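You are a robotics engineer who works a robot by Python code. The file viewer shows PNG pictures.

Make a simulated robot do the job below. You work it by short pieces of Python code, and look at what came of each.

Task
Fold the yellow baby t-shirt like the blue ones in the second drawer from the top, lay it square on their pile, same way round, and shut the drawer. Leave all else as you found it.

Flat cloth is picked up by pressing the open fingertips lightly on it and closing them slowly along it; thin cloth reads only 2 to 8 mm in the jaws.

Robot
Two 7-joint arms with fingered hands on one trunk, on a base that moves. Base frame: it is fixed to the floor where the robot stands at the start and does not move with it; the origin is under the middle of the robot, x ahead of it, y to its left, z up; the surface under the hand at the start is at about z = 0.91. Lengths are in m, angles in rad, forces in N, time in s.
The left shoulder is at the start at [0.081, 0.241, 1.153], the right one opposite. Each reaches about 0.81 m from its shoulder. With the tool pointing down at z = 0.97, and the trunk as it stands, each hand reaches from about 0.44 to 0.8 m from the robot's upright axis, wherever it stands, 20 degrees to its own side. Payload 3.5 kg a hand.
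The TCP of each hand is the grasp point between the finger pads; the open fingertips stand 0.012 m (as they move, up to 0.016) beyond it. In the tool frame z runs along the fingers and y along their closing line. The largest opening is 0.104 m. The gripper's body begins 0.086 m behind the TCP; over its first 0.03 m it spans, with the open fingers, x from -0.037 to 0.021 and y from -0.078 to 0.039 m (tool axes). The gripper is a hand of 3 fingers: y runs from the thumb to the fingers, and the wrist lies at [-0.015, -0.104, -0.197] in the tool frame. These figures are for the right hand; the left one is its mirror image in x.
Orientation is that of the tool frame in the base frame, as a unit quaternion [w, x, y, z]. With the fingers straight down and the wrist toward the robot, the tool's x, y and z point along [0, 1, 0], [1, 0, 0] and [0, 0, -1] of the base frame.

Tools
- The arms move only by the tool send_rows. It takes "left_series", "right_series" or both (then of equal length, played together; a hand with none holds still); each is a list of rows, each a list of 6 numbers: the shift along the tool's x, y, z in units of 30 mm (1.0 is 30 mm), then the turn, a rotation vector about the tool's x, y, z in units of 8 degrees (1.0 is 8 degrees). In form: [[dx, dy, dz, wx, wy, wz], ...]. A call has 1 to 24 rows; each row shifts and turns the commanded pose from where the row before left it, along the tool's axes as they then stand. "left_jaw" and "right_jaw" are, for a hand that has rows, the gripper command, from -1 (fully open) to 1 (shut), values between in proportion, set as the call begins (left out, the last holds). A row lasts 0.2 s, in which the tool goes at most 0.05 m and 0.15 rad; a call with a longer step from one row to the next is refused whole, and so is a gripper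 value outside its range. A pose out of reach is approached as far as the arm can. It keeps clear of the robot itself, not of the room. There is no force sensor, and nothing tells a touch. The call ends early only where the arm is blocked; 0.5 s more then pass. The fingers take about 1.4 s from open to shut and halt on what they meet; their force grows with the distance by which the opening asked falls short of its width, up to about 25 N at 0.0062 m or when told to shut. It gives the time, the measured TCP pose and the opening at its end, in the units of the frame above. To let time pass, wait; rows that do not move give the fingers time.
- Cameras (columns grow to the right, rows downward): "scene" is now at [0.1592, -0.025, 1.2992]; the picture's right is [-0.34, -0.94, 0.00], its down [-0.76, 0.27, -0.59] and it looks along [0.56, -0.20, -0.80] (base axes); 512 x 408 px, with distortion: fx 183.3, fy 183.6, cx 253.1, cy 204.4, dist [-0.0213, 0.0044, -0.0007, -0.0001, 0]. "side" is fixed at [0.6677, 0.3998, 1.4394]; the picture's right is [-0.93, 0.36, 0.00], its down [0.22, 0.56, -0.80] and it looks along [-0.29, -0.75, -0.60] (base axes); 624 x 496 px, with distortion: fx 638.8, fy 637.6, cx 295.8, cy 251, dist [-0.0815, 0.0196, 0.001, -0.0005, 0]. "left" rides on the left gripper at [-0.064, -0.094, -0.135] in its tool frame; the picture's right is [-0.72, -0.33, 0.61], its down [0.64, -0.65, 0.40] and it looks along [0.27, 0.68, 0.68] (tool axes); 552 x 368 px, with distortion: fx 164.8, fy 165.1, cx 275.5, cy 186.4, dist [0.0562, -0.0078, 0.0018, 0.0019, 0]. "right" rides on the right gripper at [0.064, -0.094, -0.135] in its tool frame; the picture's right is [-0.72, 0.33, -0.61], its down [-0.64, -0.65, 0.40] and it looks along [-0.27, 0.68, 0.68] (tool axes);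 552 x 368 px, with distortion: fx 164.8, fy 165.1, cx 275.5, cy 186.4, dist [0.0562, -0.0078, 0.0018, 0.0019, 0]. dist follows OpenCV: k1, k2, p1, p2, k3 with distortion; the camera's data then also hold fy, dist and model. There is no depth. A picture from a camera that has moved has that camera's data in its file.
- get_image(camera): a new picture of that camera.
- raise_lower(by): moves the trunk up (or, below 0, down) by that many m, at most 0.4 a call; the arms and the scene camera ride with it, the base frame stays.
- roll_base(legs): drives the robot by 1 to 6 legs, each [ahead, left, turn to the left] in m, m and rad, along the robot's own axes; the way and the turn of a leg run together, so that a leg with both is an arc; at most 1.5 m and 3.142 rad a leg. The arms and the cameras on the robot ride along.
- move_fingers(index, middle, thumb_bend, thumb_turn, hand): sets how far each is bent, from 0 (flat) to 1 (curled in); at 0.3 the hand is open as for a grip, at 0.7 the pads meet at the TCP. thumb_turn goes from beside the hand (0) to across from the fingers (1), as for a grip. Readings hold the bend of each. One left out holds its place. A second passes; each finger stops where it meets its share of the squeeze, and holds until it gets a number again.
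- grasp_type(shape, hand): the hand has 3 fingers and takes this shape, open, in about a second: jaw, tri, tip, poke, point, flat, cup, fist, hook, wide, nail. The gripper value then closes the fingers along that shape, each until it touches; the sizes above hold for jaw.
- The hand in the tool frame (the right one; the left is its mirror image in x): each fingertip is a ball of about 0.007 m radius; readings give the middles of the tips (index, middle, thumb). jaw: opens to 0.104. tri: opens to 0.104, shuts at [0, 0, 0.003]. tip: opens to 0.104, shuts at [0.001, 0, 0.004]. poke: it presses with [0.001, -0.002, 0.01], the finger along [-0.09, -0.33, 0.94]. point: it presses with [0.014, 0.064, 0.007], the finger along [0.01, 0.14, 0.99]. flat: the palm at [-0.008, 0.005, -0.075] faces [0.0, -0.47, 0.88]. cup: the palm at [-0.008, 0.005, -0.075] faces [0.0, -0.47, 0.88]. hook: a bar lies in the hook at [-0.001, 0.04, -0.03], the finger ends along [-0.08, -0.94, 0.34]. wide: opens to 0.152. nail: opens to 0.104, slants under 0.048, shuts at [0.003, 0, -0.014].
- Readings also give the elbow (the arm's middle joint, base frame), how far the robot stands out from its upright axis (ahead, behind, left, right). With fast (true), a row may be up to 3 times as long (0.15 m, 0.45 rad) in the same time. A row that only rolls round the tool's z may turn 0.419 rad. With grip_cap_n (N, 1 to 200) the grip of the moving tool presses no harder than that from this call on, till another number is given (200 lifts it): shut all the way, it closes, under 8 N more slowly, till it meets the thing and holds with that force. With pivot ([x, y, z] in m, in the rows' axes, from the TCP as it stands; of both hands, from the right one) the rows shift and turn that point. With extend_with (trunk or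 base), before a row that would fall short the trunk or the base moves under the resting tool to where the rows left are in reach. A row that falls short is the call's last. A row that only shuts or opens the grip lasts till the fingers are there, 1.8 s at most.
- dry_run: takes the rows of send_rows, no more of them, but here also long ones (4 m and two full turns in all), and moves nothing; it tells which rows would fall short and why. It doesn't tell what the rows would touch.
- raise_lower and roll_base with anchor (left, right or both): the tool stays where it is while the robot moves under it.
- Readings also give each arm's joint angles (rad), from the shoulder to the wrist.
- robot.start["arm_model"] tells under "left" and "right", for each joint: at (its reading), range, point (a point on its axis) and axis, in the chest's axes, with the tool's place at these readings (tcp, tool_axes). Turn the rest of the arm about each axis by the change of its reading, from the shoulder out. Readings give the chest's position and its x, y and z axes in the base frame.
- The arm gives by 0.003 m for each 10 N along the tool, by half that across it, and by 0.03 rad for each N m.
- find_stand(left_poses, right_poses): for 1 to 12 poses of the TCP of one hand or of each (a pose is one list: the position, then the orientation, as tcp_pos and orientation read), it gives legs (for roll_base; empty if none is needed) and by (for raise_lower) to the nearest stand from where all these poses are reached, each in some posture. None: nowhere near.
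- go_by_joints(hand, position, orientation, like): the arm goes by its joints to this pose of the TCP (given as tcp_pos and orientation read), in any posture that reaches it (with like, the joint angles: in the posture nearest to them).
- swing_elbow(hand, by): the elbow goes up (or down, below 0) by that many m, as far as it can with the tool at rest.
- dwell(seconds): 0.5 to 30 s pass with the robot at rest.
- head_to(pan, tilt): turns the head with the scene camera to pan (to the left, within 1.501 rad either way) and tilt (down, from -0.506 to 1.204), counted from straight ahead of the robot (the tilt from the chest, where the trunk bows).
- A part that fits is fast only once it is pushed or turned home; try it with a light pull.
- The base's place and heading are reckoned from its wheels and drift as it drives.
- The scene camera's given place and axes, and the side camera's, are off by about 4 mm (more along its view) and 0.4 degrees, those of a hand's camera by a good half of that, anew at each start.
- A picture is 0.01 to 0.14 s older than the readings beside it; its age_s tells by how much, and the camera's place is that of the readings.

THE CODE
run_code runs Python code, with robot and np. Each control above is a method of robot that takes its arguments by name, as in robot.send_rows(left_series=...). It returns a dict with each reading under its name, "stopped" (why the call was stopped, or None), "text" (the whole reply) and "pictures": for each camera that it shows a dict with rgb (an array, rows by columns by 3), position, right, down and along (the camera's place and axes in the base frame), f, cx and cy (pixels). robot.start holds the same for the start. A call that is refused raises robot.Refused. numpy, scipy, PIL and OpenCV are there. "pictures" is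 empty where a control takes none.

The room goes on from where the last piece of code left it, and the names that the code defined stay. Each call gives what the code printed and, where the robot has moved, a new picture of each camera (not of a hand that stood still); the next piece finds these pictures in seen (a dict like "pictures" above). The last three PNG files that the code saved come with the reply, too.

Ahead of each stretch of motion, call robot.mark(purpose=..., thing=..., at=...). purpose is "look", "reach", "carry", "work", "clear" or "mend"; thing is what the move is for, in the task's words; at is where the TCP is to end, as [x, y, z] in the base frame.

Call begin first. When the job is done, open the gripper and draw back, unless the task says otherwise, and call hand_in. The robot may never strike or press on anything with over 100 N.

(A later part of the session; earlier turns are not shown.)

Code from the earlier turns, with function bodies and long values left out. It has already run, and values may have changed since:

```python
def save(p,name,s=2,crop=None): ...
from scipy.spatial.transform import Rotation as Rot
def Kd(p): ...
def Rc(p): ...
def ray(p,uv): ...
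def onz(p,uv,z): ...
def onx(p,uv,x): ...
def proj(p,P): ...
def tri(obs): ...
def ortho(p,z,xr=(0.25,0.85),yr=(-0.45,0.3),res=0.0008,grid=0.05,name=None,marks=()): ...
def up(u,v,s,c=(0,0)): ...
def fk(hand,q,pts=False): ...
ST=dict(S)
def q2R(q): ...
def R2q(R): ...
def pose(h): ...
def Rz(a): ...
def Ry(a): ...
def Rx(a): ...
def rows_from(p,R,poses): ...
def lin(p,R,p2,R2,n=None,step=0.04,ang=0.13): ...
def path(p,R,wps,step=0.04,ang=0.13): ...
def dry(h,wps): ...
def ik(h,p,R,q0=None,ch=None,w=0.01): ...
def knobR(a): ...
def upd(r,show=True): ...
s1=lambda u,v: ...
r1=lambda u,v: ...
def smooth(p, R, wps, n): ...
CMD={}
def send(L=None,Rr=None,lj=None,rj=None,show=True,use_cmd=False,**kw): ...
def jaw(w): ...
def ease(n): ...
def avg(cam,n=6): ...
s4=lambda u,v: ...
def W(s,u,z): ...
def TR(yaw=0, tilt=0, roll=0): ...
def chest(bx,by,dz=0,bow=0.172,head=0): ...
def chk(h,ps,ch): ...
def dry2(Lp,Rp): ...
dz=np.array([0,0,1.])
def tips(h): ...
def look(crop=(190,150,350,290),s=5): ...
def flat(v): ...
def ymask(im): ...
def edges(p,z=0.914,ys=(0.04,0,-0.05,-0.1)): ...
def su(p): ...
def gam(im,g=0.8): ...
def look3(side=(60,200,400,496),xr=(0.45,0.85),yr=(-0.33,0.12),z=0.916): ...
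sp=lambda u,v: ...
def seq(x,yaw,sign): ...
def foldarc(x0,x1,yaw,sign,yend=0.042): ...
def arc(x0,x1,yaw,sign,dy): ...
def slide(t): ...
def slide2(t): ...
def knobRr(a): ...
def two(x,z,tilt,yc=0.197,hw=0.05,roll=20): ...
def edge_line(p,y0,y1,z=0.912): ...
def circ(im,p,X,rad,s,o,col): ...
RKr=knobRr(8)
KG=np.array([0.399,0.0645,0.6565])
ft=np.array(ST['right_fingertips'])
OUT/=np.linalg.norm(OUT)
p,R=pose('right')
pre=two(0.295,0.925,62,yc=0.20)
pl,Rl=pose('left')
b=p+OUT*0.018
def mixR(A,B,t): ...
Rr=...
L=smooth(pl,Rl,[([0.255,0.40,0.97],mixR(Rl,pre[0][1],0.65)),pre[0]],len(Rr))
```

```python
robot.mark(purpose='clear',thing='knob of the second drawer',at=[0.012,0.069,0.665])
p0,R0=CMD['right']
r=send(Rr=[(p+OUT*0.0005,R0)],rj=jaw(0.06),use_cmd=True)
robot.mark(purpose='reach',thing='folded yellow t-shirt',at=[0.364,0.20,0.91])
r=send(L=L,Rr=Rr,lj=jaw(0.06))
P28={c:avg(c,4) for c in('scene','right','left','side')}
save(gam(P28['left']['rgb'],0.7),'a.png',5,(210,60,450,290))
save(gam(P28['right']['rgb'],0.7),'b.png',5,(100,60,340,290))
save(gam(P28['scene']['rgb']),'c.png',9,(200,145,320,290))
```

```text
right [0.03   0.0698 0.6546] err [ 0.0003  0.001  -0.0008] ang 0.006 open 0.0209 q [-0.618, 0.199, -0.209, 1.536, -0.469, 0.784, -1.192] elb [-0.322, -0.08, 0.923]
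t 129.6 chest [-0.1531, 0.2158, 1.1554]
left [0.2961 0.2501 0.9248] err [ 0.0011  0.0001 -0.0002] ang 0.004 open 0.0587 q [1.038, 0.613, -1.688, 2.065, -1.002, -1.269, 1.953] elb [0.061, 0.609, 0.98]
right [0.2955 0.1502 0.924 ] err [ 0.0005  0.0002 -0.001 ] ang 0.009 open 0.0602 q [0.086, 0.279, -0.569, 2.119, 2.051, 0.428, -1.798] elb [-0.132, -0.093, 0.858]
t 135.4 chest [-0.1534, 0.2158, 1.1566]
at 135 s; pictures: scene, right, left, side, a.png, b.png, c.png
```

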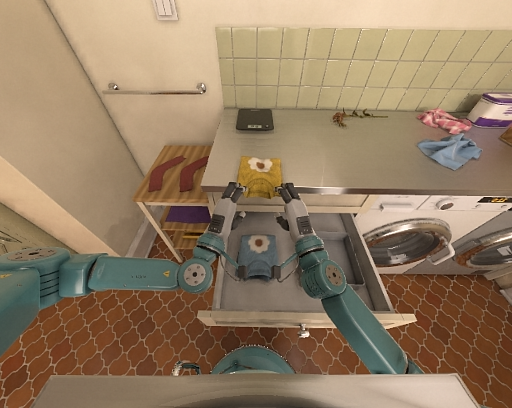

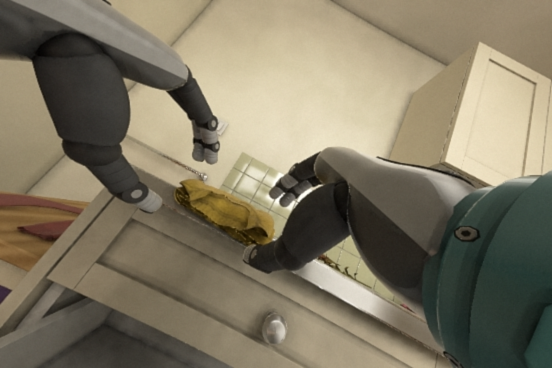

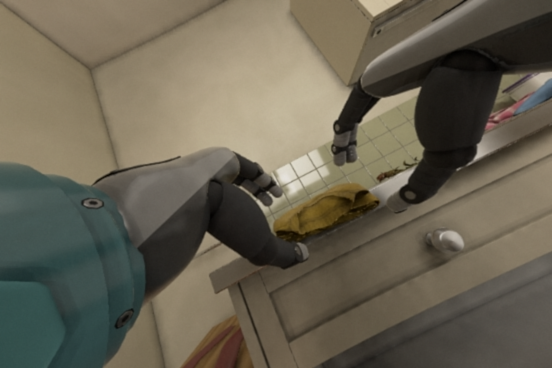

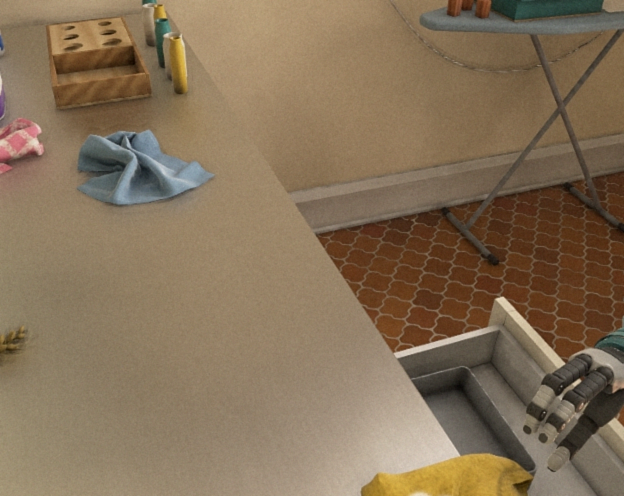

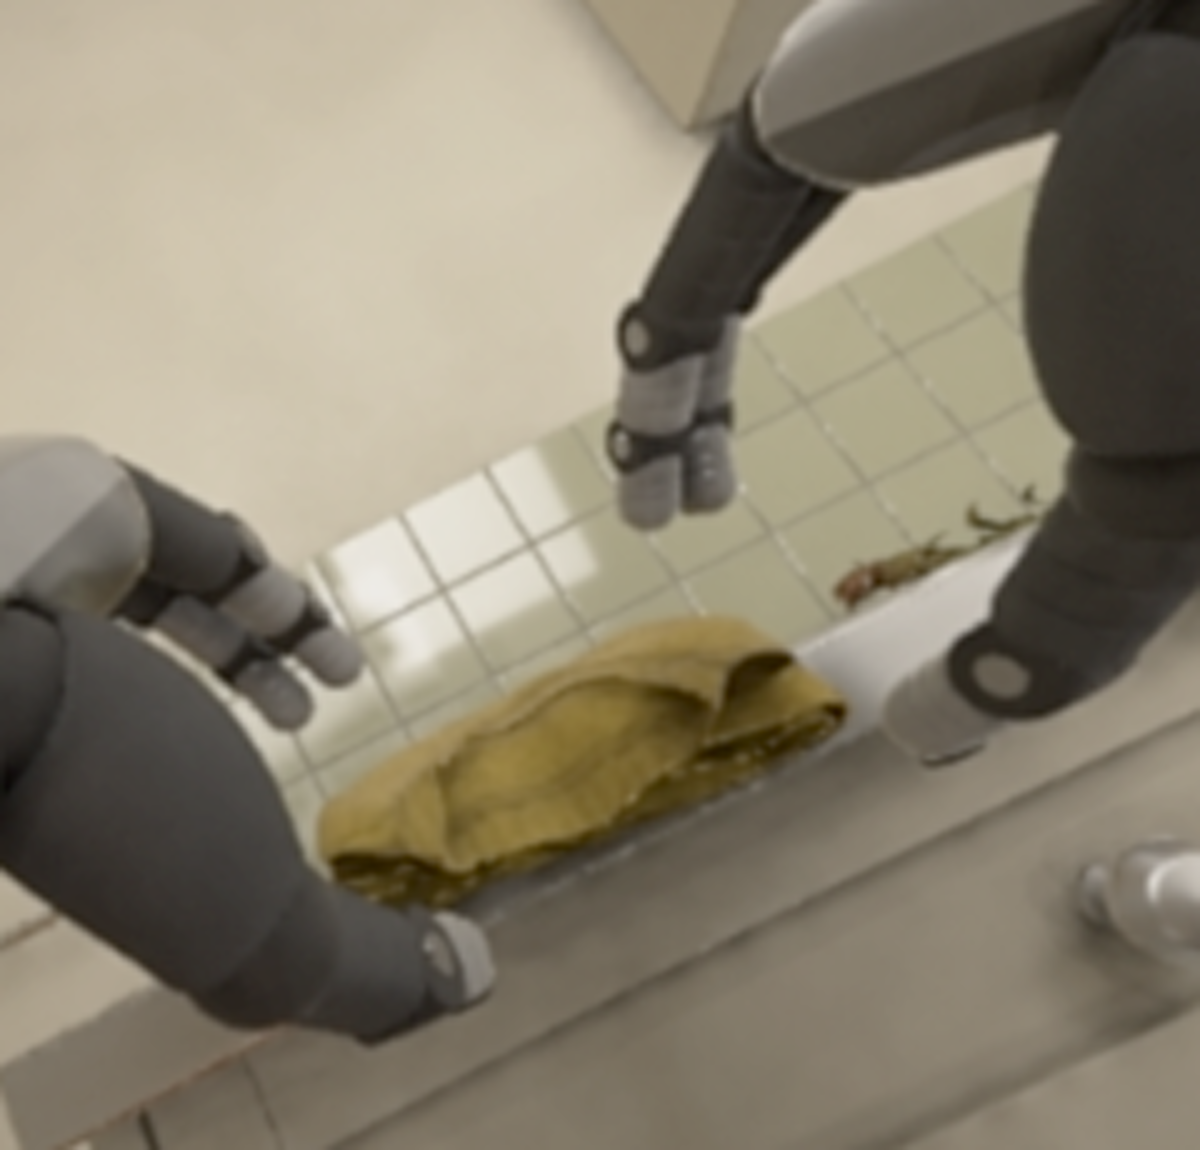

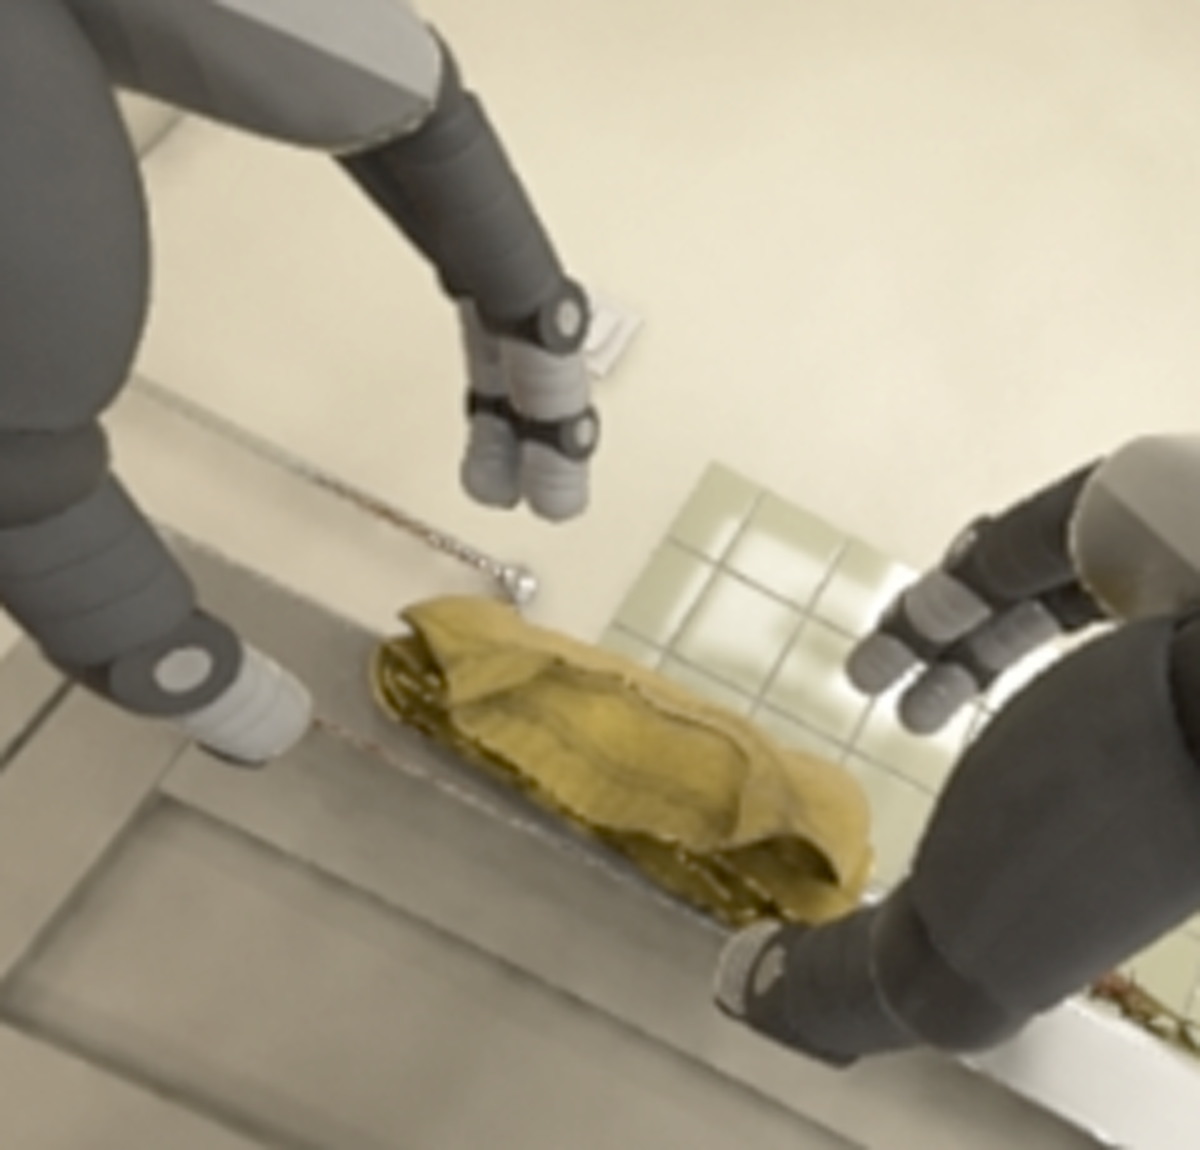

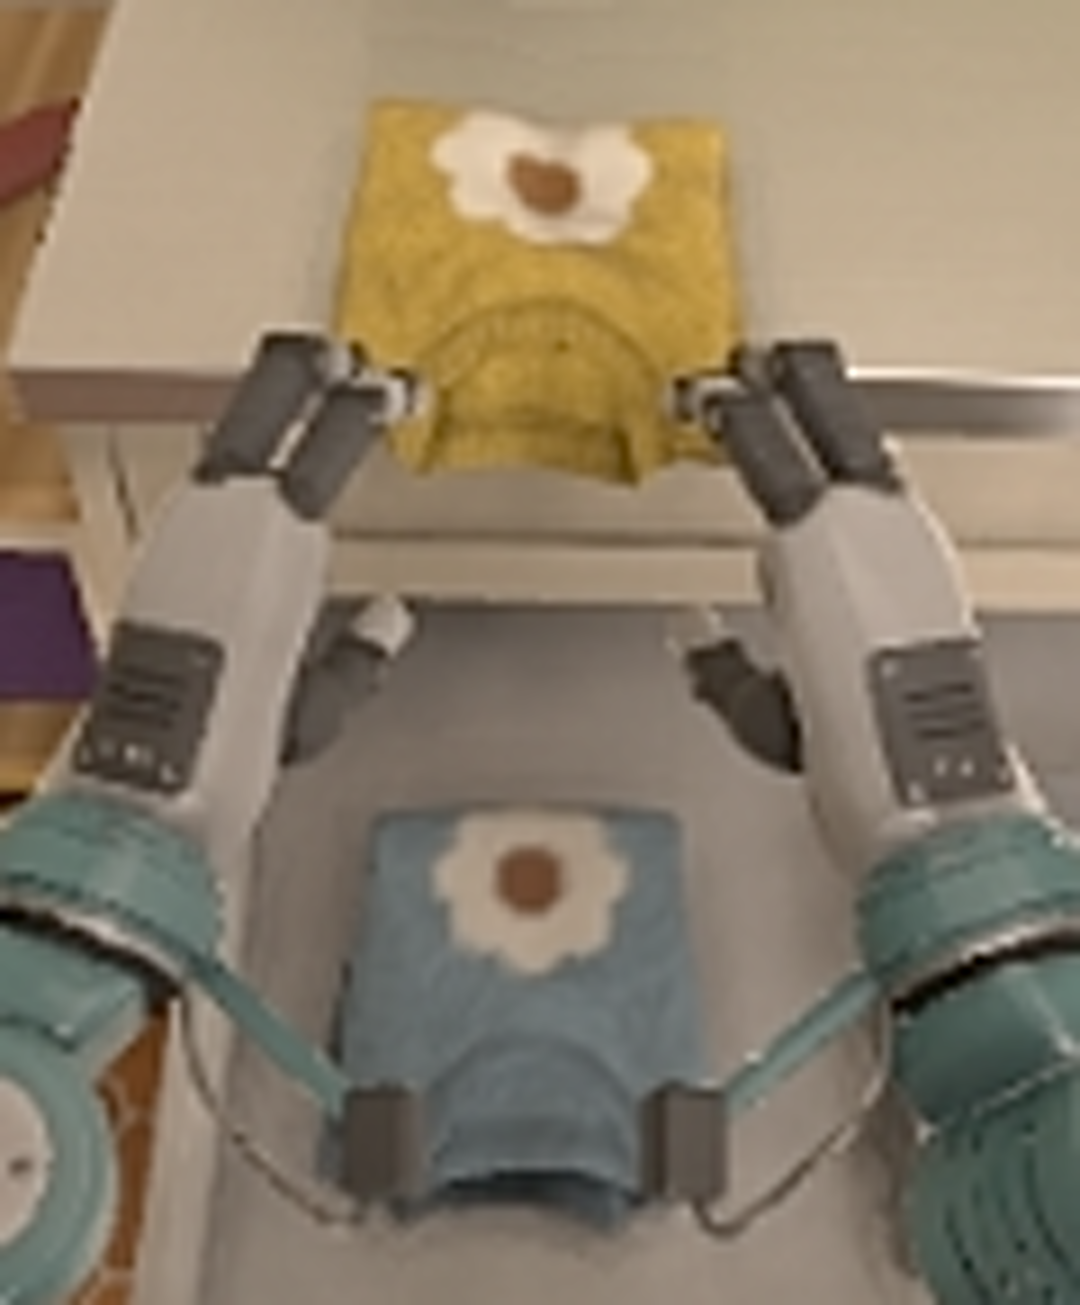

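```python
L=lambda u,v:(P28['left'],up(u,v,5,(210,60)))
Rr_=lambda u,v:(P28['right'],up(u,v,5,(100,60)))
print('right tip',tri([L(700,748),Rr_(730,845)]))
print('left tip',tri([L(455,873),Rr_(450,705)]))
print('right sh',tri([L(790,655),Rr_(840,890)]))
print('left sh',tri([L(330,858),Rr_(402,612)]))
print(pose('left'),pose('right'))
print(tips('left'),tips('right'))
save(P28['scene']['rgb'],'a.png',2)
save(P28['left']['rgb'],'b.png',2)
save(P28['side']['rgb'],'c.png',2)
```

```text
right tip (array([0.3452, 0.1681, 0.901 ]), [0.0016, 0.0016])
left tip (array([0.3215, 0.2392, 0.9017]), [0.001, 0.001])
right sh (array([0.3396, 0.1381, 0.9078]), [0.0021, 0.0021])
left sh (array([0.3336, 0.2651, 0.9166]), [0.0004, 0.0004])
(array([0.2961, 0.2501, 0.9248]), array([[ 0.3267,  0.4712,  0.8193],
       [ 0.9316, -0.0145, -0.3632],
       [-0.1593,  0.8819, -0.4437]])) (array([0.2955, 0.1502, 0.924 ]), array([[-0.2783,  0.4744,  0.8352],
       [ 0.9478, -0.0052,  0.3188],
       [ 0.1556,  0.8803, -0.4482]]))
[[0.3149 0.2429 0.9556]
 [0.3198 0.2582 0.9541]
 [0.2803 0.249  0.8902]] [[0.3151 0.1572 0.9559]
 [0.3189 0.1416 0.9538]
 [0.2802 0.1513 0.8889]]
at 135 s; pictures: a.png, b.png, c.png
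```

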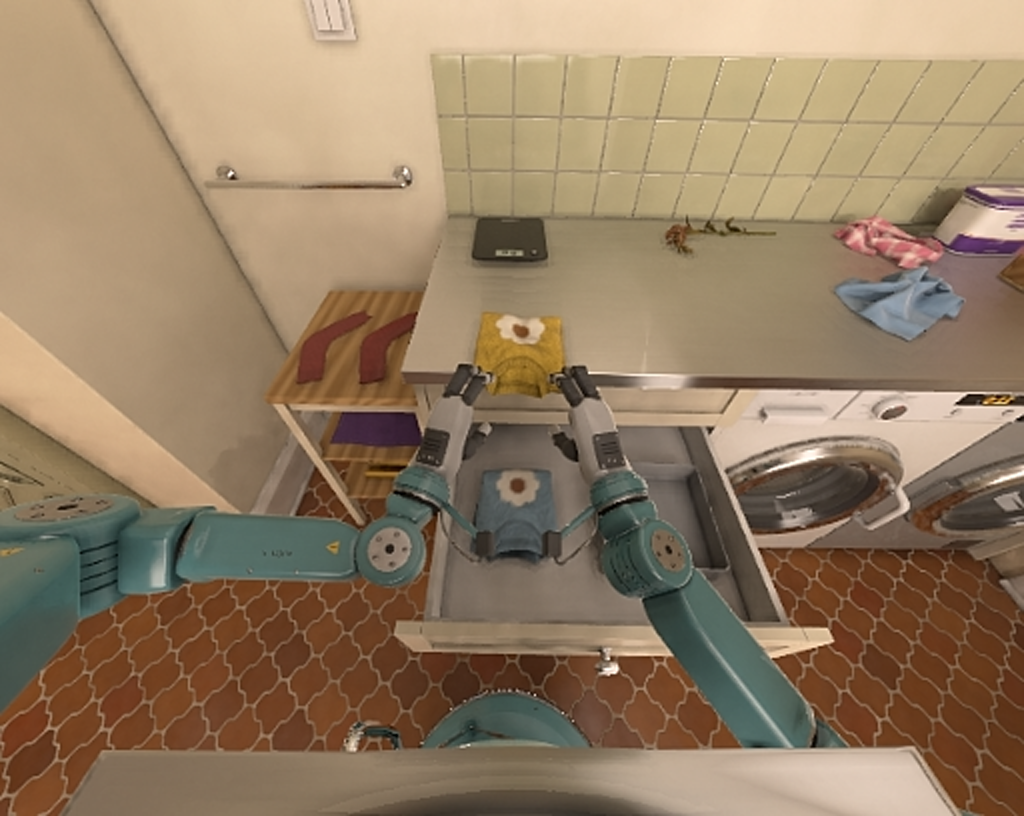

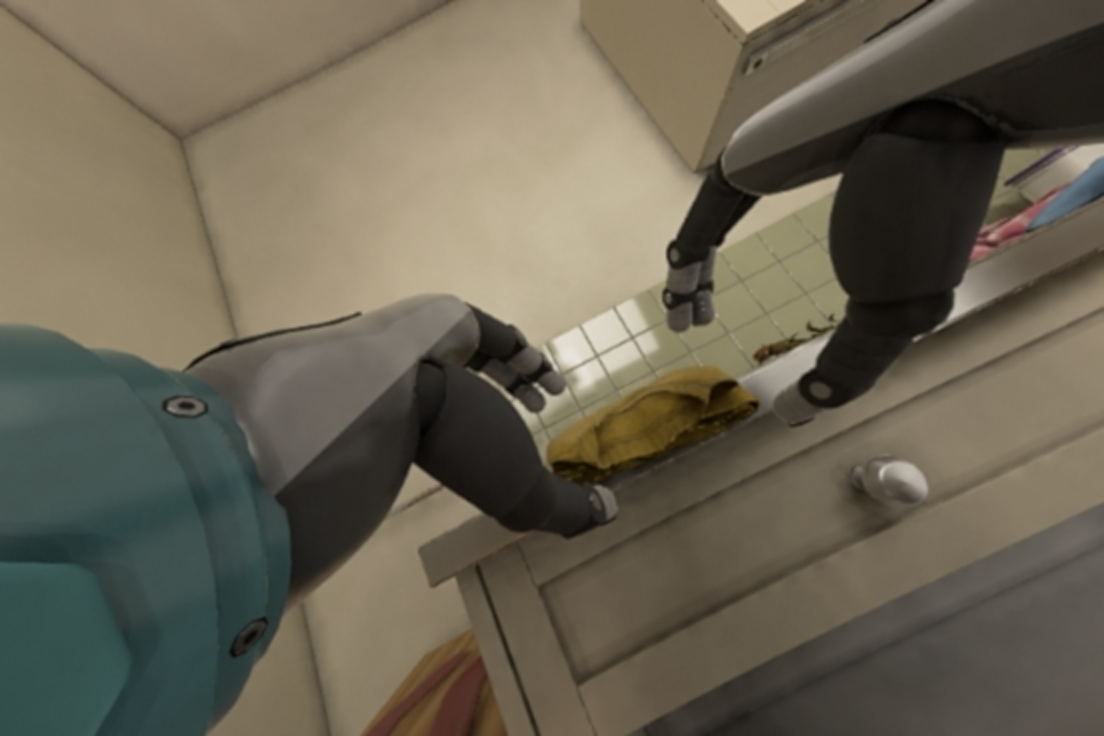

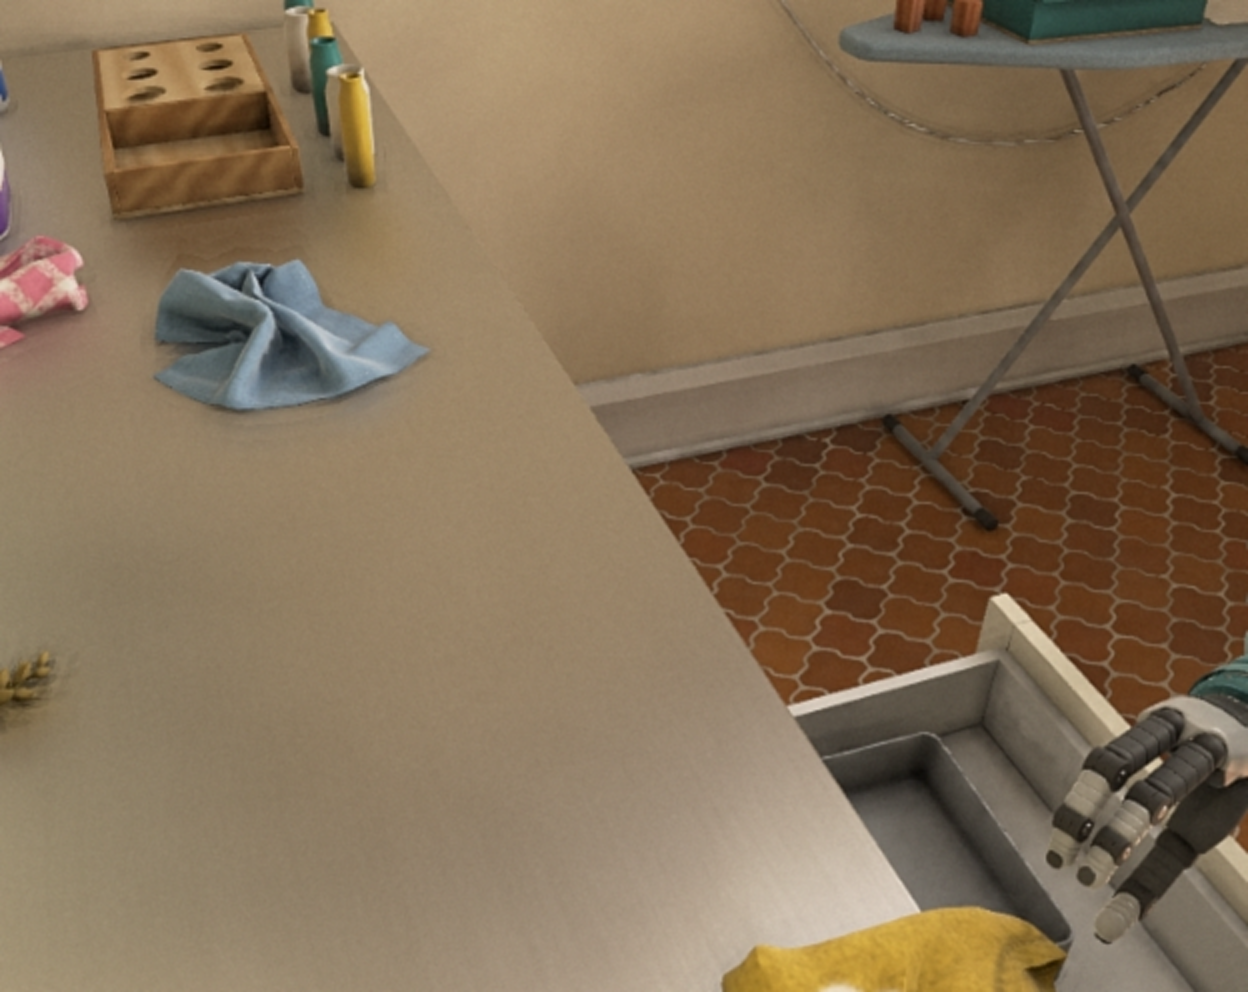

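```python
print(ST['t'])
save(gam(P28['left']['rgb']),'a.png',7,(255,150,415,270))
save(gam(P28['right']['rgb']),'b.png',7,(140,150,300,270))
ortho(dict(P28['scene'],rgb=gam(P28['scene']['rgb'])),0.922,xr=(0.27,0.56),yr=(0.05,0.35),res=0.0003,grid=0.02,name='c.png')
```

```text
135.4
at 135 s; pictures: a.png, b.png, c.png
```

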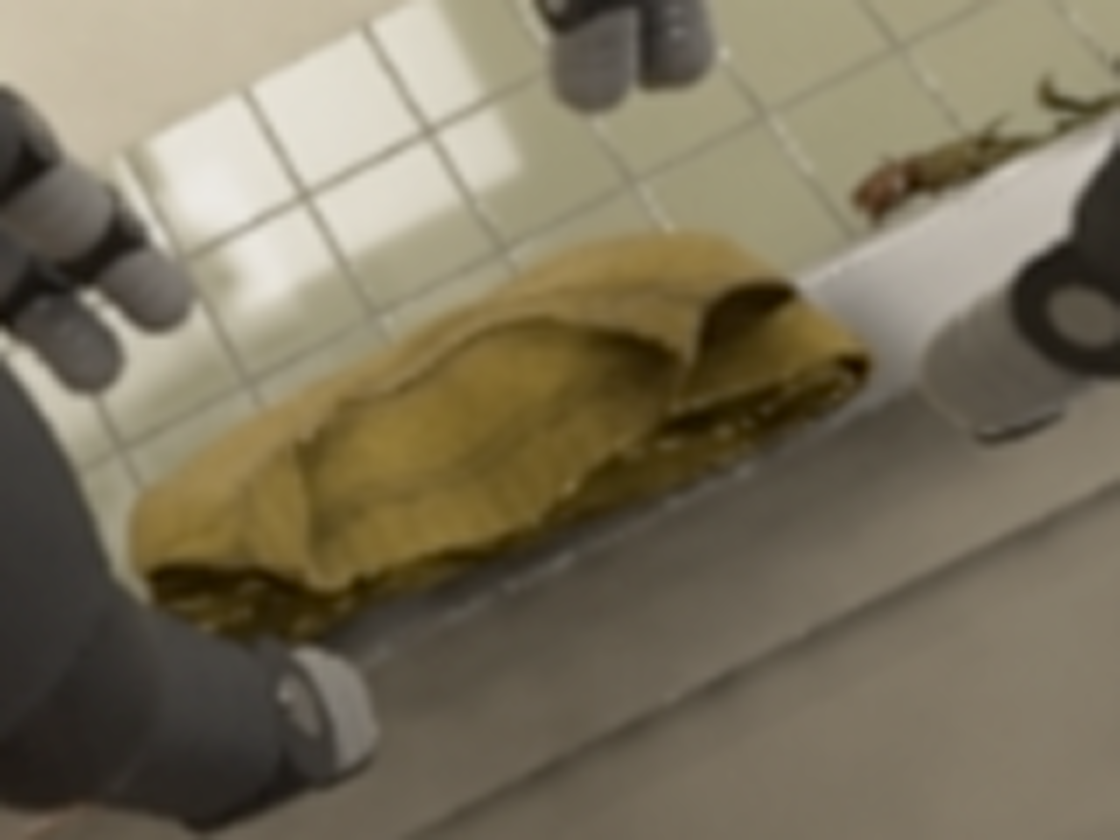

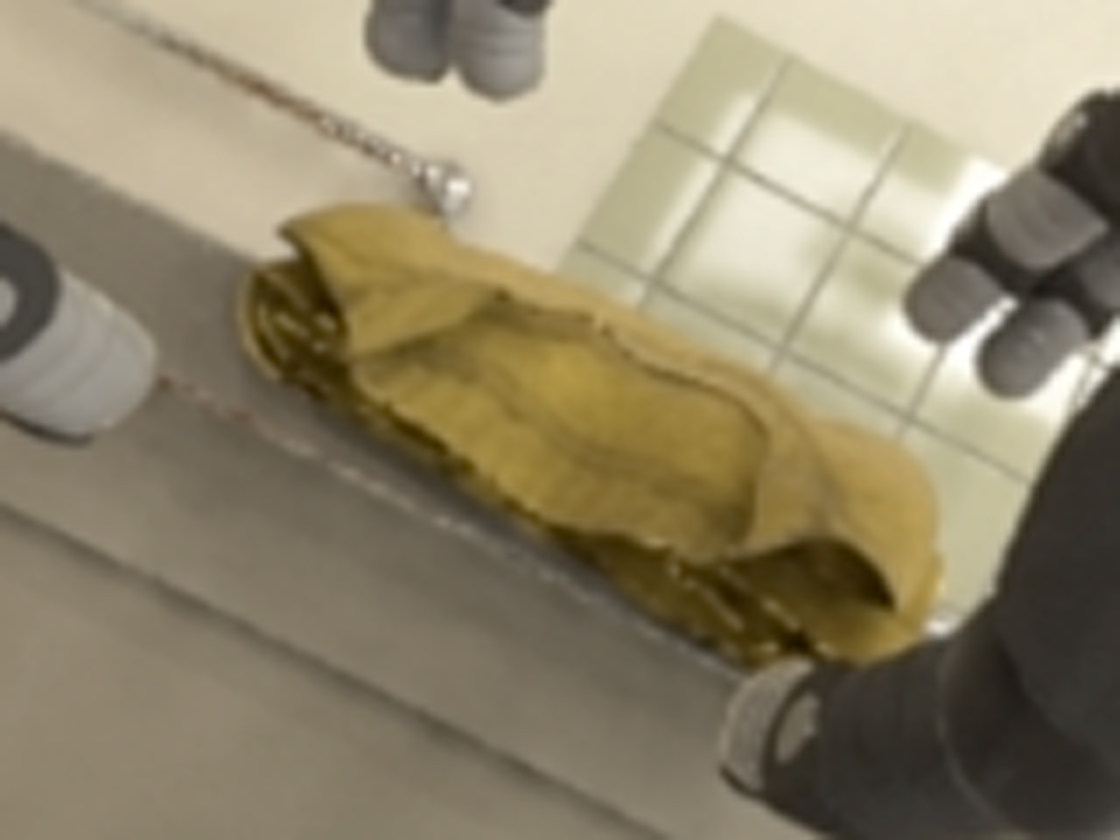

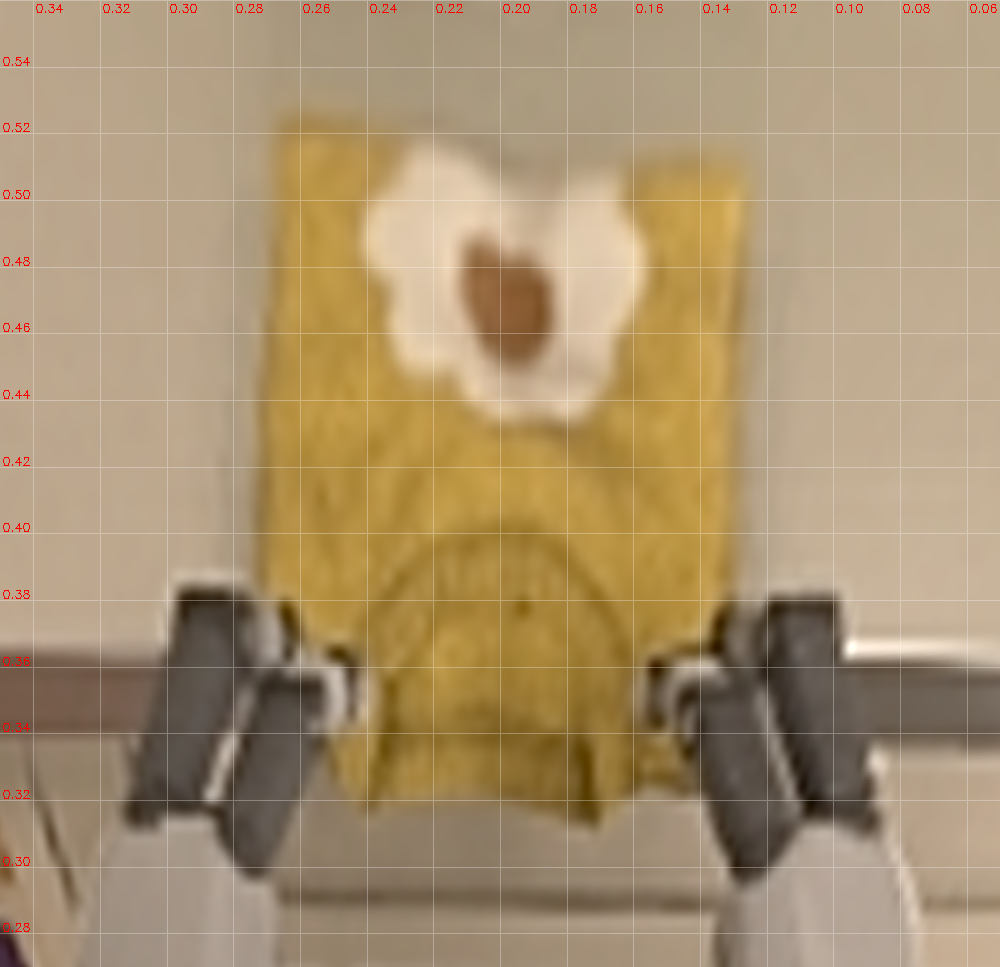

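```python
L=lambda u,v:(P28['left'],up(u,v,7,(255,150)))
Q=lambda u,v:(P28['right'],up(u,v,7,(140,150)))
print('right tip',tri([L(668,415),Q(715,562)]))
print('left tip',tri([L(320,585),Q(355,372)]))
print('right sh',tri([L(797,290),Q(893,605)]))
print('left sh',tri([L(142,575),Q(280,232)]))
def ony(pu,y):
    p,uv=pu; d=ray(p,uv)
    d=np.array(d); 
    if d.ndim>1: d=d[-1]
    o=np.array(p['position']); return o+d*(y-o[1])/d[1]
for y in (0.125,0.13,0.135): print('hem R',ony(L(868,368),y))
for y in (0.27,0.275,0.28): print('hem L',ony(Q(242,315),y))
print(P28['left']['position'],P28['right']['position'])
# counter edge lines
for nm,f,pts in(('L top',L,[(850,245),(1080,135)]),('L bevel',L,[(400,630),(750,460)]),('L bottom',L,[(500,785),(1050,520)]),('R bevel',Q,[(200,400),(690,650)]),('R bottom',Q,[(30,520),(600,800)])):
    for u,v in pts:
        p,uv=f(u,v); print(nm,onx(p,uv,0.375))
```

```text
right tip (array([0.3327, 0.1716, 0.9   ]), [0.0002, 0.0002])
left tip (array([0.3265, 0.2389, 0.9012]), [0.0005, 0.0005])
right sh (array([0.3344, 0.1401, 0.9081]), [0.0009, 0.0009])
left sh (array([0.3371, 0.2667, 0.9161]), [0.0008, 0.0008])
hem R [0.3614 0.125  0.8901]
hem R [0.351 0.13  0.891]
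hem R [0.3405 0.135  0.8919]
hem L [0.3518 0.27   0.8994]
hem L [0.3632 0.275  0.8988]
hem L [0.3747 0.28   0.8982]
[0.1198 0.241  0.9112] [0.1199 0.1691 0.9116]
L top [0.375  0.1067 0.912 ]
L top [0.375  0.0554 0.9112]
L bevel [0.375  0.2281 0.8847]
L bevel [0.375  0.1488 0.8833]
L bottom [0.375  0.2252 0.8515]
L bottom [0.375  0.1071 0.85  ]
R bevel [0.375  0.2771 0.8805]
R bevel [0.375  0.168  0.8802]
R bottom [0.375  0.2895 0.8487]
R bottom [0.375  0.1696 0.8489]
at 135 s; pictures: none, as the robot has not moved
```

```python
for tg in (72,80):
    W=[two(0.373,0.913,tg,yc=0.20),two(0.364,0.917,tg,yc=0.20),two(0.33,1.0,55,yc=0.20),two(0.31,1.05,40,yc=0.20),two(0.32,0.92,42,yc=0.20),two(0.335,0.82,40,yc=0.20),two(0.28,0.75,32,yc=0.20),two(0.22,0.675,22,yc=0.20)]
    print(tg,dry2([w[0] for w in W],[w[1] for w in W]))
print({k:v for k,v in ST.items() if k not in('text','pictures')})
```

```text
72 right hand would fall short: row 4, 5 (row 4: joint 5 at its end (1 is at the shoulder); short by 0.026 m and 0.122 rad; another posture of the arm reaches the last pose; with extend_with the robot looks for a place from which the rows are in reach)
left fingertips at the last pose, as now bent (base frame): [[0.255, 0.241, 0.687], [0.257, 0.257, 0.682], [0.186, 0.249, 0.658]]
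right fingertips at the last pose, as now bent (base frame): [[0.255, 0.157, 0.687], [0.257, 0.141, 0.681], [0.186, 0.153, 0.657]]
80 right hand would fall short: row 4, 5 (row 4: joint 5 at its end (1 is at the shoulder); short by 0.026 m and 0.122 rad; another posture of the arm reaches the last pose; with extend_with the robot looks for a place from which the rows are in reach)
left fingertips at the last pose, as now bent (base frame): [[0.255, 0.241, 0.688], [0.257, 0.257, 0.682], [0.186, 0.249, 0.658]]
right fingertips at the last pose, as now bent (base frame): [[0.255, 0.157, 0.687], [0.257, 0.141, 0.681], [0.186, 0.153, 0.658]]
{'stopped': None, 't': 135.4, 'left_tcp_pos': [0.2961, 0.2501, 0.9248], 'left_orientation': [0.466, 0.668, 0.525, 0.247], 'left_opening': 0.0587, 'left_shape': 'jaw', 'left_bend': [0.47, 0.47, 0.49, 1.0], 'left_fingertips': [[-0.0055, 0.0361, 0.0044], [0.0106, 0.0369, 0.0035], [-0.0007, -0.038, 0.0028]], 'left_joint angles': [1.038, 0.613, -1.688, 2.065, -1.002, -1.269, 1.953], 'left_elbow': [0.061, 0.609, 0.98], 'right_tcp_pos': [0.2955, 0.1502, 0.924], 'right_orientation': [0.259, 0.542, 0.656, 0.457], 'right_opening': 0.0602, 'right_shape': 'jaw', 'right_bend': [0.47, 0.47, 0.48, 1.0], 'right_fingertips': [[0.0061, 0.0373, 0.0043], [-0.01, 0.0374, 0.0034], [-0.0002, -0.0382, 0.0033]], 'right_joint angles': [0.086, 0.279, -0.569, 2.119, 2.051, 0.428, -1.798], 'right_elbow': [-0.132, -0.093, 0.858], 'trunk travel left (down, up)': [-0.25, 0.504], 'robot x, y, heading': [-0.2143, 0.2166, 0.011], 'stands out': [0.54, 0.24, 0.45, 0.38], 'chest position': [-0.1534, 0.2158, 1.1566], 'chest axes': [[0.9853, 0.0096, -0.1704], [-0.0097, 1.0, 0.0], [0.1704, 0.0016, 0.9854]], 'head pan, tilt': [0.0, 0.852], 'arm_model': {'left': {'at': [1.68983, 0.26058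, -0.8786, 1.67674, 0.87598, -2.00992, 1.01124], 'range': [[-1.15192, 2.96706], [-0.40143, 2.56563], [-2.56563, 2.56563], [0.03491, 2.51327], [-2.86234, 2.86234], [-2.00713, 2.00713], [-3.00197, 3.00197]], 'point': [[0.02, 0.1735, 0.0], [0.02, 0.2405, 0.0], [0.1068, 0.2638, 0.0104], [0.3128, 0.2968, 0.0535], [0.3423, 0.2336, 0.1159], [0.3459, 0.0884, 0.2374], [0.386, 0.0885, 0.1997]], 'axis': [[0.0, -1.0, 0.0], [-0.1188, 0.0, 0.9929], [-0.9594, -0.2576, -0.1148], [0.2547, -0.6167, -0.7448], [-0.0189, 0.7669, -0.6415], [-0.5796, -0.5312, -0.6179], [-0.7293, -0.0002, 0.6842]], 'slides': [False, False, False, False, False, False, False], 'tcp': [0.4825, 0.0734, 0.0609], 'tool_axes': [[-0.0004, 1.0, -0.0002], [0.9853, 0.0004, 0.1707], [0.1707, -0.0001, -0.9853]]}, 'right': {'at': [0.84875, 0.88959, -0.09704, 2.36736, 1.02416, -2.00346, 0.71977], 'range': [[-1.15192, 2.96706], [-0.40143, 2.56563], [-2.56563, 2.56563], [0.03491, 2.51327], [-2.86234, 2.86234], [-2.00713, 2.00713], [-3.00197, 3.00197]], 'point': [[0.02, -0.1735, 0.0], [0.02, -0.2405, 0.0], [0.0628, -0.3108, -0.0377], [0.183, -0.4731, -0.1055], [0.2216, -0.4341, -0.0296], [0.2522, -0.3209, 0.119], [0.2923, -0.3209, 0.0814]], 'axis': [[0.0, -1.0, 0.0], [-0.6609, 0.0, -0.7504], [0.4725, -0.7769, -0.4162], [-0.5162, -0.6267, 0.5838], [0.1617, 0.5981, 0.785], [0.4503, -0.7525, 0.4806], [0.7294, -0.0004, -0.6841]], 'slides': [False, False, False, False, False, False, False], 'tcp': [0.3888, -0.3059, -0.0575], 'tool_axes': [[0.0008, 1.0, 0.0003], [0.9853, -0.0008, 0.1709], [0.1709, 0.0001, -0.9853]]}}, "left joints allow a turn about the tool's z of": [2.443, -2.443], "right joints allow a turn about the tool's z of": [0.349, -2.269]}
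at 135 s; pictures: scene, side
```

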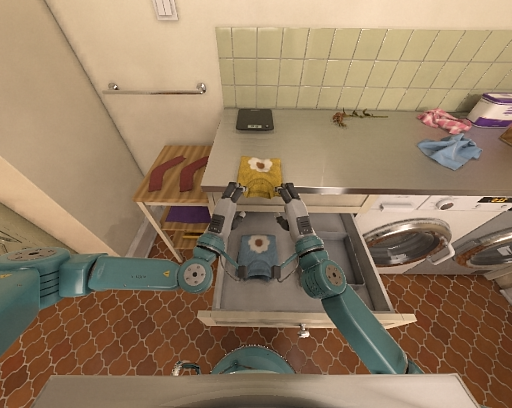

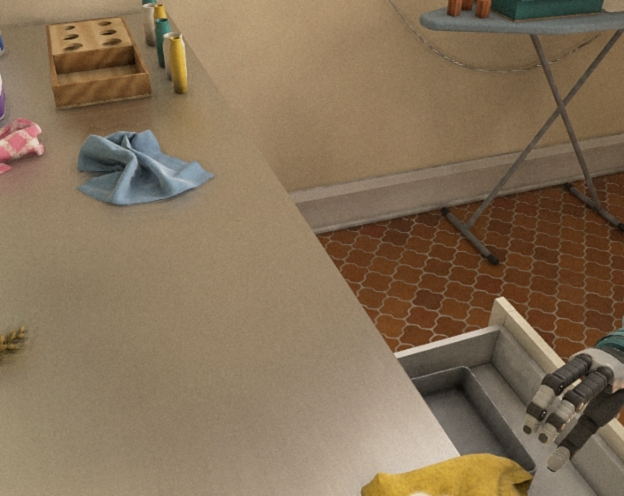

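```python
def P2(W): return [w[0] for w in W],[w[1] for w in W]
for mid in ([(0.335,0.97,66),(0.30,1.0,60),(0.295,0.93,55),(0.305,0.86,48),(0.315,0.815,42)],
            [(0.335,0.97,60),(0.305,1.0,50),(0.305,0.93,47),(0.315,0.86,43),(0.325,0.815,40)],
            [(0.34,0.98,68),(0.30,1.02,62),(0.295,0.93,52),(0.31,0.86,45),(0.325,0.815,40)]):
    W=[two(0.373,0.913,72,yc=0.20),two(0.364,0.917,72,yc=0.20)]+[two(*m,yc=0.20) for m in mid]+[two(0.30,0.77,35,yc=0.20),two(0.26,0.72,28,yc=0.20),two(0.22,0.675,22,yc=0.20)]
    print(dry2(*P2(W)).split('\n')[0])
    q=np.array(ST['right_joint angles'])
    for w in W:
        q,e,Pp=ik('right',*w[1],q0=q); print('  ',np.round(w[1][0],3),np.round(q,2),'%.4f'%e,'elb',np.round(Pp[3],2),'wr',np.round(Pp[5],3))
```

```text
every row is in reach
   [0.373 0.15  0.913] [ 0.43  0.38 -0.79  1.71  1.46  0.59 -1.  ] 0.0000 elb [-0.04 -0.12  0.88] wr [0.167 0.073 0.869]
   [0.364 0.15  0.917] [ 0.4   0.39 -0.78  1.76  1.48  0.59 -1.04] 0.0000 elb [-0.04 -0.12  0.88] wr [0.158 0.073 0.873]
   [0.335 0.15  0.97 ] [ 0.48  0.52 -0.87  2.08  2.08  0.74 -1.55] 0.0000 elb [-0.03 -0.15  0.9 ] wr [0.126 0.074 0.948]
   [0.3  0.15 1.  ] [ 0.53  0.57 -0.92  2.31  2.37  0.95 -1.79] 0.0000 elb [-0.02 -0.17  0.91] wr [0.09  0.074 1.   ]
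   [0.295 0.15  0.93 ] [ 0.43  0.58 -0.94  2.2   2.26  0.88 -1.66] 0.0000 elb [-0.05 -0.17  0.9 ] wr [0.086 0.074 0.948]
   [0.305 0.15  0.86 ] [ 0.4   0.55 -0.95  2.04  2.27  0.81 -1.56] 0.0000 elb [-0.05 -0.16  0.89] wr [0.099 0.073 0.903]
   [0.315 0.15  0.815] [ 0.42  0.52 -0.96  1.92  2.34  0.77 -1.54] 0.0000 elb [-0.05 -0.15  0.89] wr [0.115 0.073 0.879]
   [0.3  0.15 0.77] [ 0.4   0.52 -0.98  1.86  2.42  0.76 -1.53] 0.0000 elb [-0.05 -0.15  0.89] wr [0.109 0.073 0.858]
   [0.26 0.15 0.72] [ 0.32  0.52 -1.01  1.83  2.43  0.77 -1.51] 0.0000 elb [-0.07 -0.15  0.89] wr [0.081 0.073 0.83 ]
   [0.22  0.15  0.675] [ 0.25  0.52 -1.03  1.79  2.43  0.75 -1.47] 0.0000 elb [-0.09 -0.15  0.88] wr [0.054 0.072 0.803]
every row is in reach
   [0.373 0.15  0.913] [ 0.43  0.38 -0.79  1.71  1.46  0.59 -1.  ] 0.0000 elb [-0.04 -0.12  0.88] wr [0.167 0.073 0.869]
   [0.364 0.15  0.917] [ 0.4   0.39 -0.78  1.76  1.48  0.59 -1.04] 0.0000 elb [-0.04 -0.12  0.88] wr [0.158 0.073 0.873]
   [0.335 0.15  0.97 ] [ 0.57  0.57 -0.94  2.14  2.3   0.86 -1.64] 0.0000 elb [-0.01 -0.17  0.91] wr [0.125 0.074 0.97 ]
   [0.305 0.15  1.   ] [ 0.68  0.59 -0.95  2.36  2.68  1.14 -1.86] 0.0000 elb [ 0.01 -0.17  0.93] wr [0.098 0.073 1.036]
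   [0.305 0.15  0.93 ] [ 0.56  0.6  -0.99  2.23  2.54  1.01 -1.73] 0.0000 elb [-0.01 -0.17  0.92] wr [0.1   0.073 0.977]
   [0.315 0.15  0.86 ] [ 0.51  0.58 -1.    2.05  2.46  0.88 -1.61] 0.0000 elb [-0.03 -0.17  0.91] wr [0.114 0.073 0.921]
   [0.325 0.15  0.815] [ 0.49  0.54 -1.    1.9   2.43  0.8  -1.54] 0.0000 elb [-0.03 -0.16  0.9 ] wr [0.127 0.073 0.886]
   [0.3  0.15 0.77] [ 0.43  0.54 -1.02  1.86  2.41  0.79 -1.5 ] 0.0000 elb [-0.05 -0.16  0.89] wr [0.109 0.073 0.858]
   [0.26 0.15 0.72] [ 0.36  0.54 -1.05  1.83  2.43  0.79 -1.47] 0.0000 elb [-0.07 -0.16  0.89] wr [0.081 0.073 0.83 ]
   [0.22  0.15  0.675] [ 0.29  0.54 -1.08  1.79  2.43  0.78 -1.43] 0.0000 elb [-0.09 -0.16  0.88] wr [0.054 0.072 0.803]
every row is in reach
   [0.373 0.15  0.913] [ 0.43  0.38 -0.79  1.71  1.46  0.59 -1.  ] 0.0000 elb [-0.04 -0.12  0.88] wr [0.167 0.073 0.869]
   [0.364 0.15  0.917] [ 0.4   0.39 -0.78  1.76  1.48  0.59 -1.04] 0.0000 elb [-0.04 -0.12  0.88] wr [0.158 0.073 0.873]
   [0.34 0.15 0.98] [ 0.49  0.51 -0.86  2.07  2.05  0.72 -1.53] 0.0000 elb [-0.03 -0.15  0.9 ] wr [0.132 0.073 0.951]
   [0.3  0.15 1.02] [ 0.56  0.57 -0.91  2.34  2.39  0.96 -1.82] 0.0000 elb [-0.01 -0.17  0.91] wr [0.09  0.074 1.012]
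   [0.295 0.15  0.93 ] [ 0.45  0.58 -0.94  2.23  2.37  0.92 -1.71] 0.0000 elb [-0.04 -0.17  0.9 ] wr [0.087 0.074 0.959]
   [0.31 0.15 0.86] [ 0.43  0.55 -0.94  2.05  2.39  0.83 -1.63] 0.0000 elb [-0.04 -0.16  0.9 ] wr [0.107 0.073 0.914]
   [0.325 0.15  0.815] [ 0.45  0.52 -0.95  1.9   2.43  0.77 -1.59] 0.0000 elb [-0.04 -0.15  0.89] wr [0.127 0.073 0.886]
   [0.3  0.15 0.77] [ 0.39  0.51 -0.97  1.86  2.42  0.76 -1.55] 0.0000 elb [-0.06 -0.15  0.89] wr [0.109 0.073 0.858]
   [0.26 0.15 0.72] [ 0.31  0.52 -1.    1.83  2.43  0.76 -1.52] 0.0000 elb [-0.08 -0.15  0.88] wr [0.081 0.073 0.83 ]
   [0.22  0.15  0.675] [ 0.24  0.51 -1.02  1.79  2.43  0.75 -1.48] 0.0000 elb [-0.1  -0.15  0.88] wr [0.054 0.072 0.803]
at 135 s; pictures: scene, side
```

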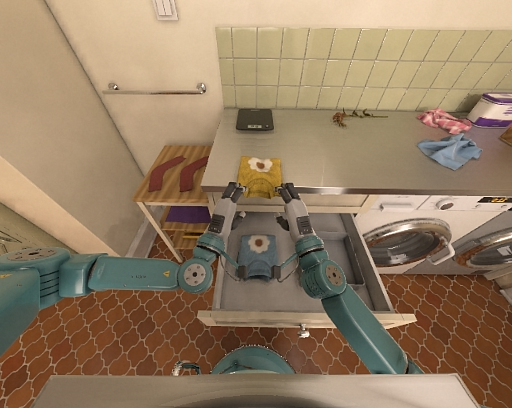

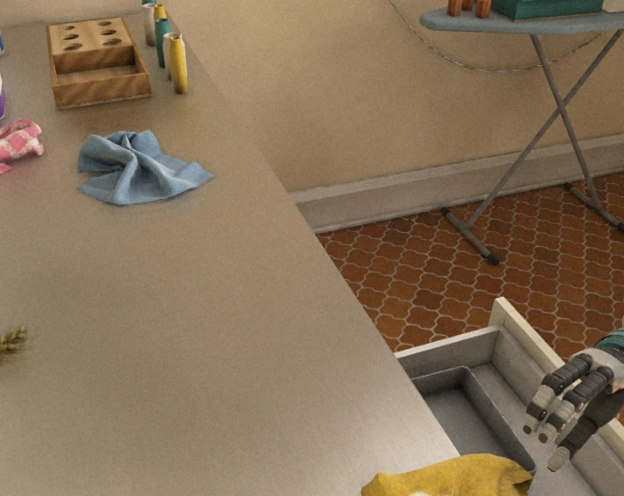

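```python
robot.mark(purpose='reach',thing='folded yellow t-shirt',at=[0.372,0.20,0.912])
def go2(W,n,use_cmd=True,**kw):
    pl,Rl=CMD['left'] if use_cmd else pose('left'); pr,Rr0=CMD['right'] if use_cmd else pose('right')
    return send(L=smooth(pl,Rl,[w[0] for w in W],n),Rr=smooth(pr,Rr0,[w[1] for w in W],n),use_cmd=use_cmd,**kw)
print(CMD['left'][0],CMD['right'][0])
go2([two(0.33,0.913,70,yc=0.20),two(0.372,0.912,72,yc=0.20)],6,lj=jaw(0.07),rj=jaw(0.07))
print(tips('left'),tips('right'))
P29={c:avg(c,3) for c in('left','right','scene','side')}
save(gam(P29['left']['rgb']),'a.png',5,(225,130,425,290))
save(gam(P29['right']['rgb']),'b.png',5,(127,130,327,290))
save(gam(P29['side']['rgb']),'c.png',4,(340,340,624,496))
```

```text
[0.295 0.25  0.925] [0.295 0.15  0.925]
left [0.3729 0.2502 0.9123] err [0.0009 0.0002 0.0003] ang 0.004 open 0.0695 q [1.072, 0.501, -1.674, 1.656, -1.22, -1.169, 2.243] elb [0.079, 0.578, 0.978]
right [0.372  0.1497 0.9099] err [ 0.     -0.0003 -0.0021] ang 0.006 open 0.0683 q [0.316, 0.258, -0.602, 1.712, 1.253, 0.421, -0.927] elb [-0.065, -0.085, 0.864]
t 137.6 chest [-0.1534, 0.2158, 1.1564]
[[0.387  0.2421 0.9515]
 [0.393  0.2582 0.9509]
 [0.3616 0.2493 0.8706]] [[0.3868 0.1563 0.9489]
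 [0.3915 0.1406 0.9478]
 [0.3616 0.151  0.8684]]
at 138 s; pictures: scene, right, left, side, a.png, b.png, c.png
```

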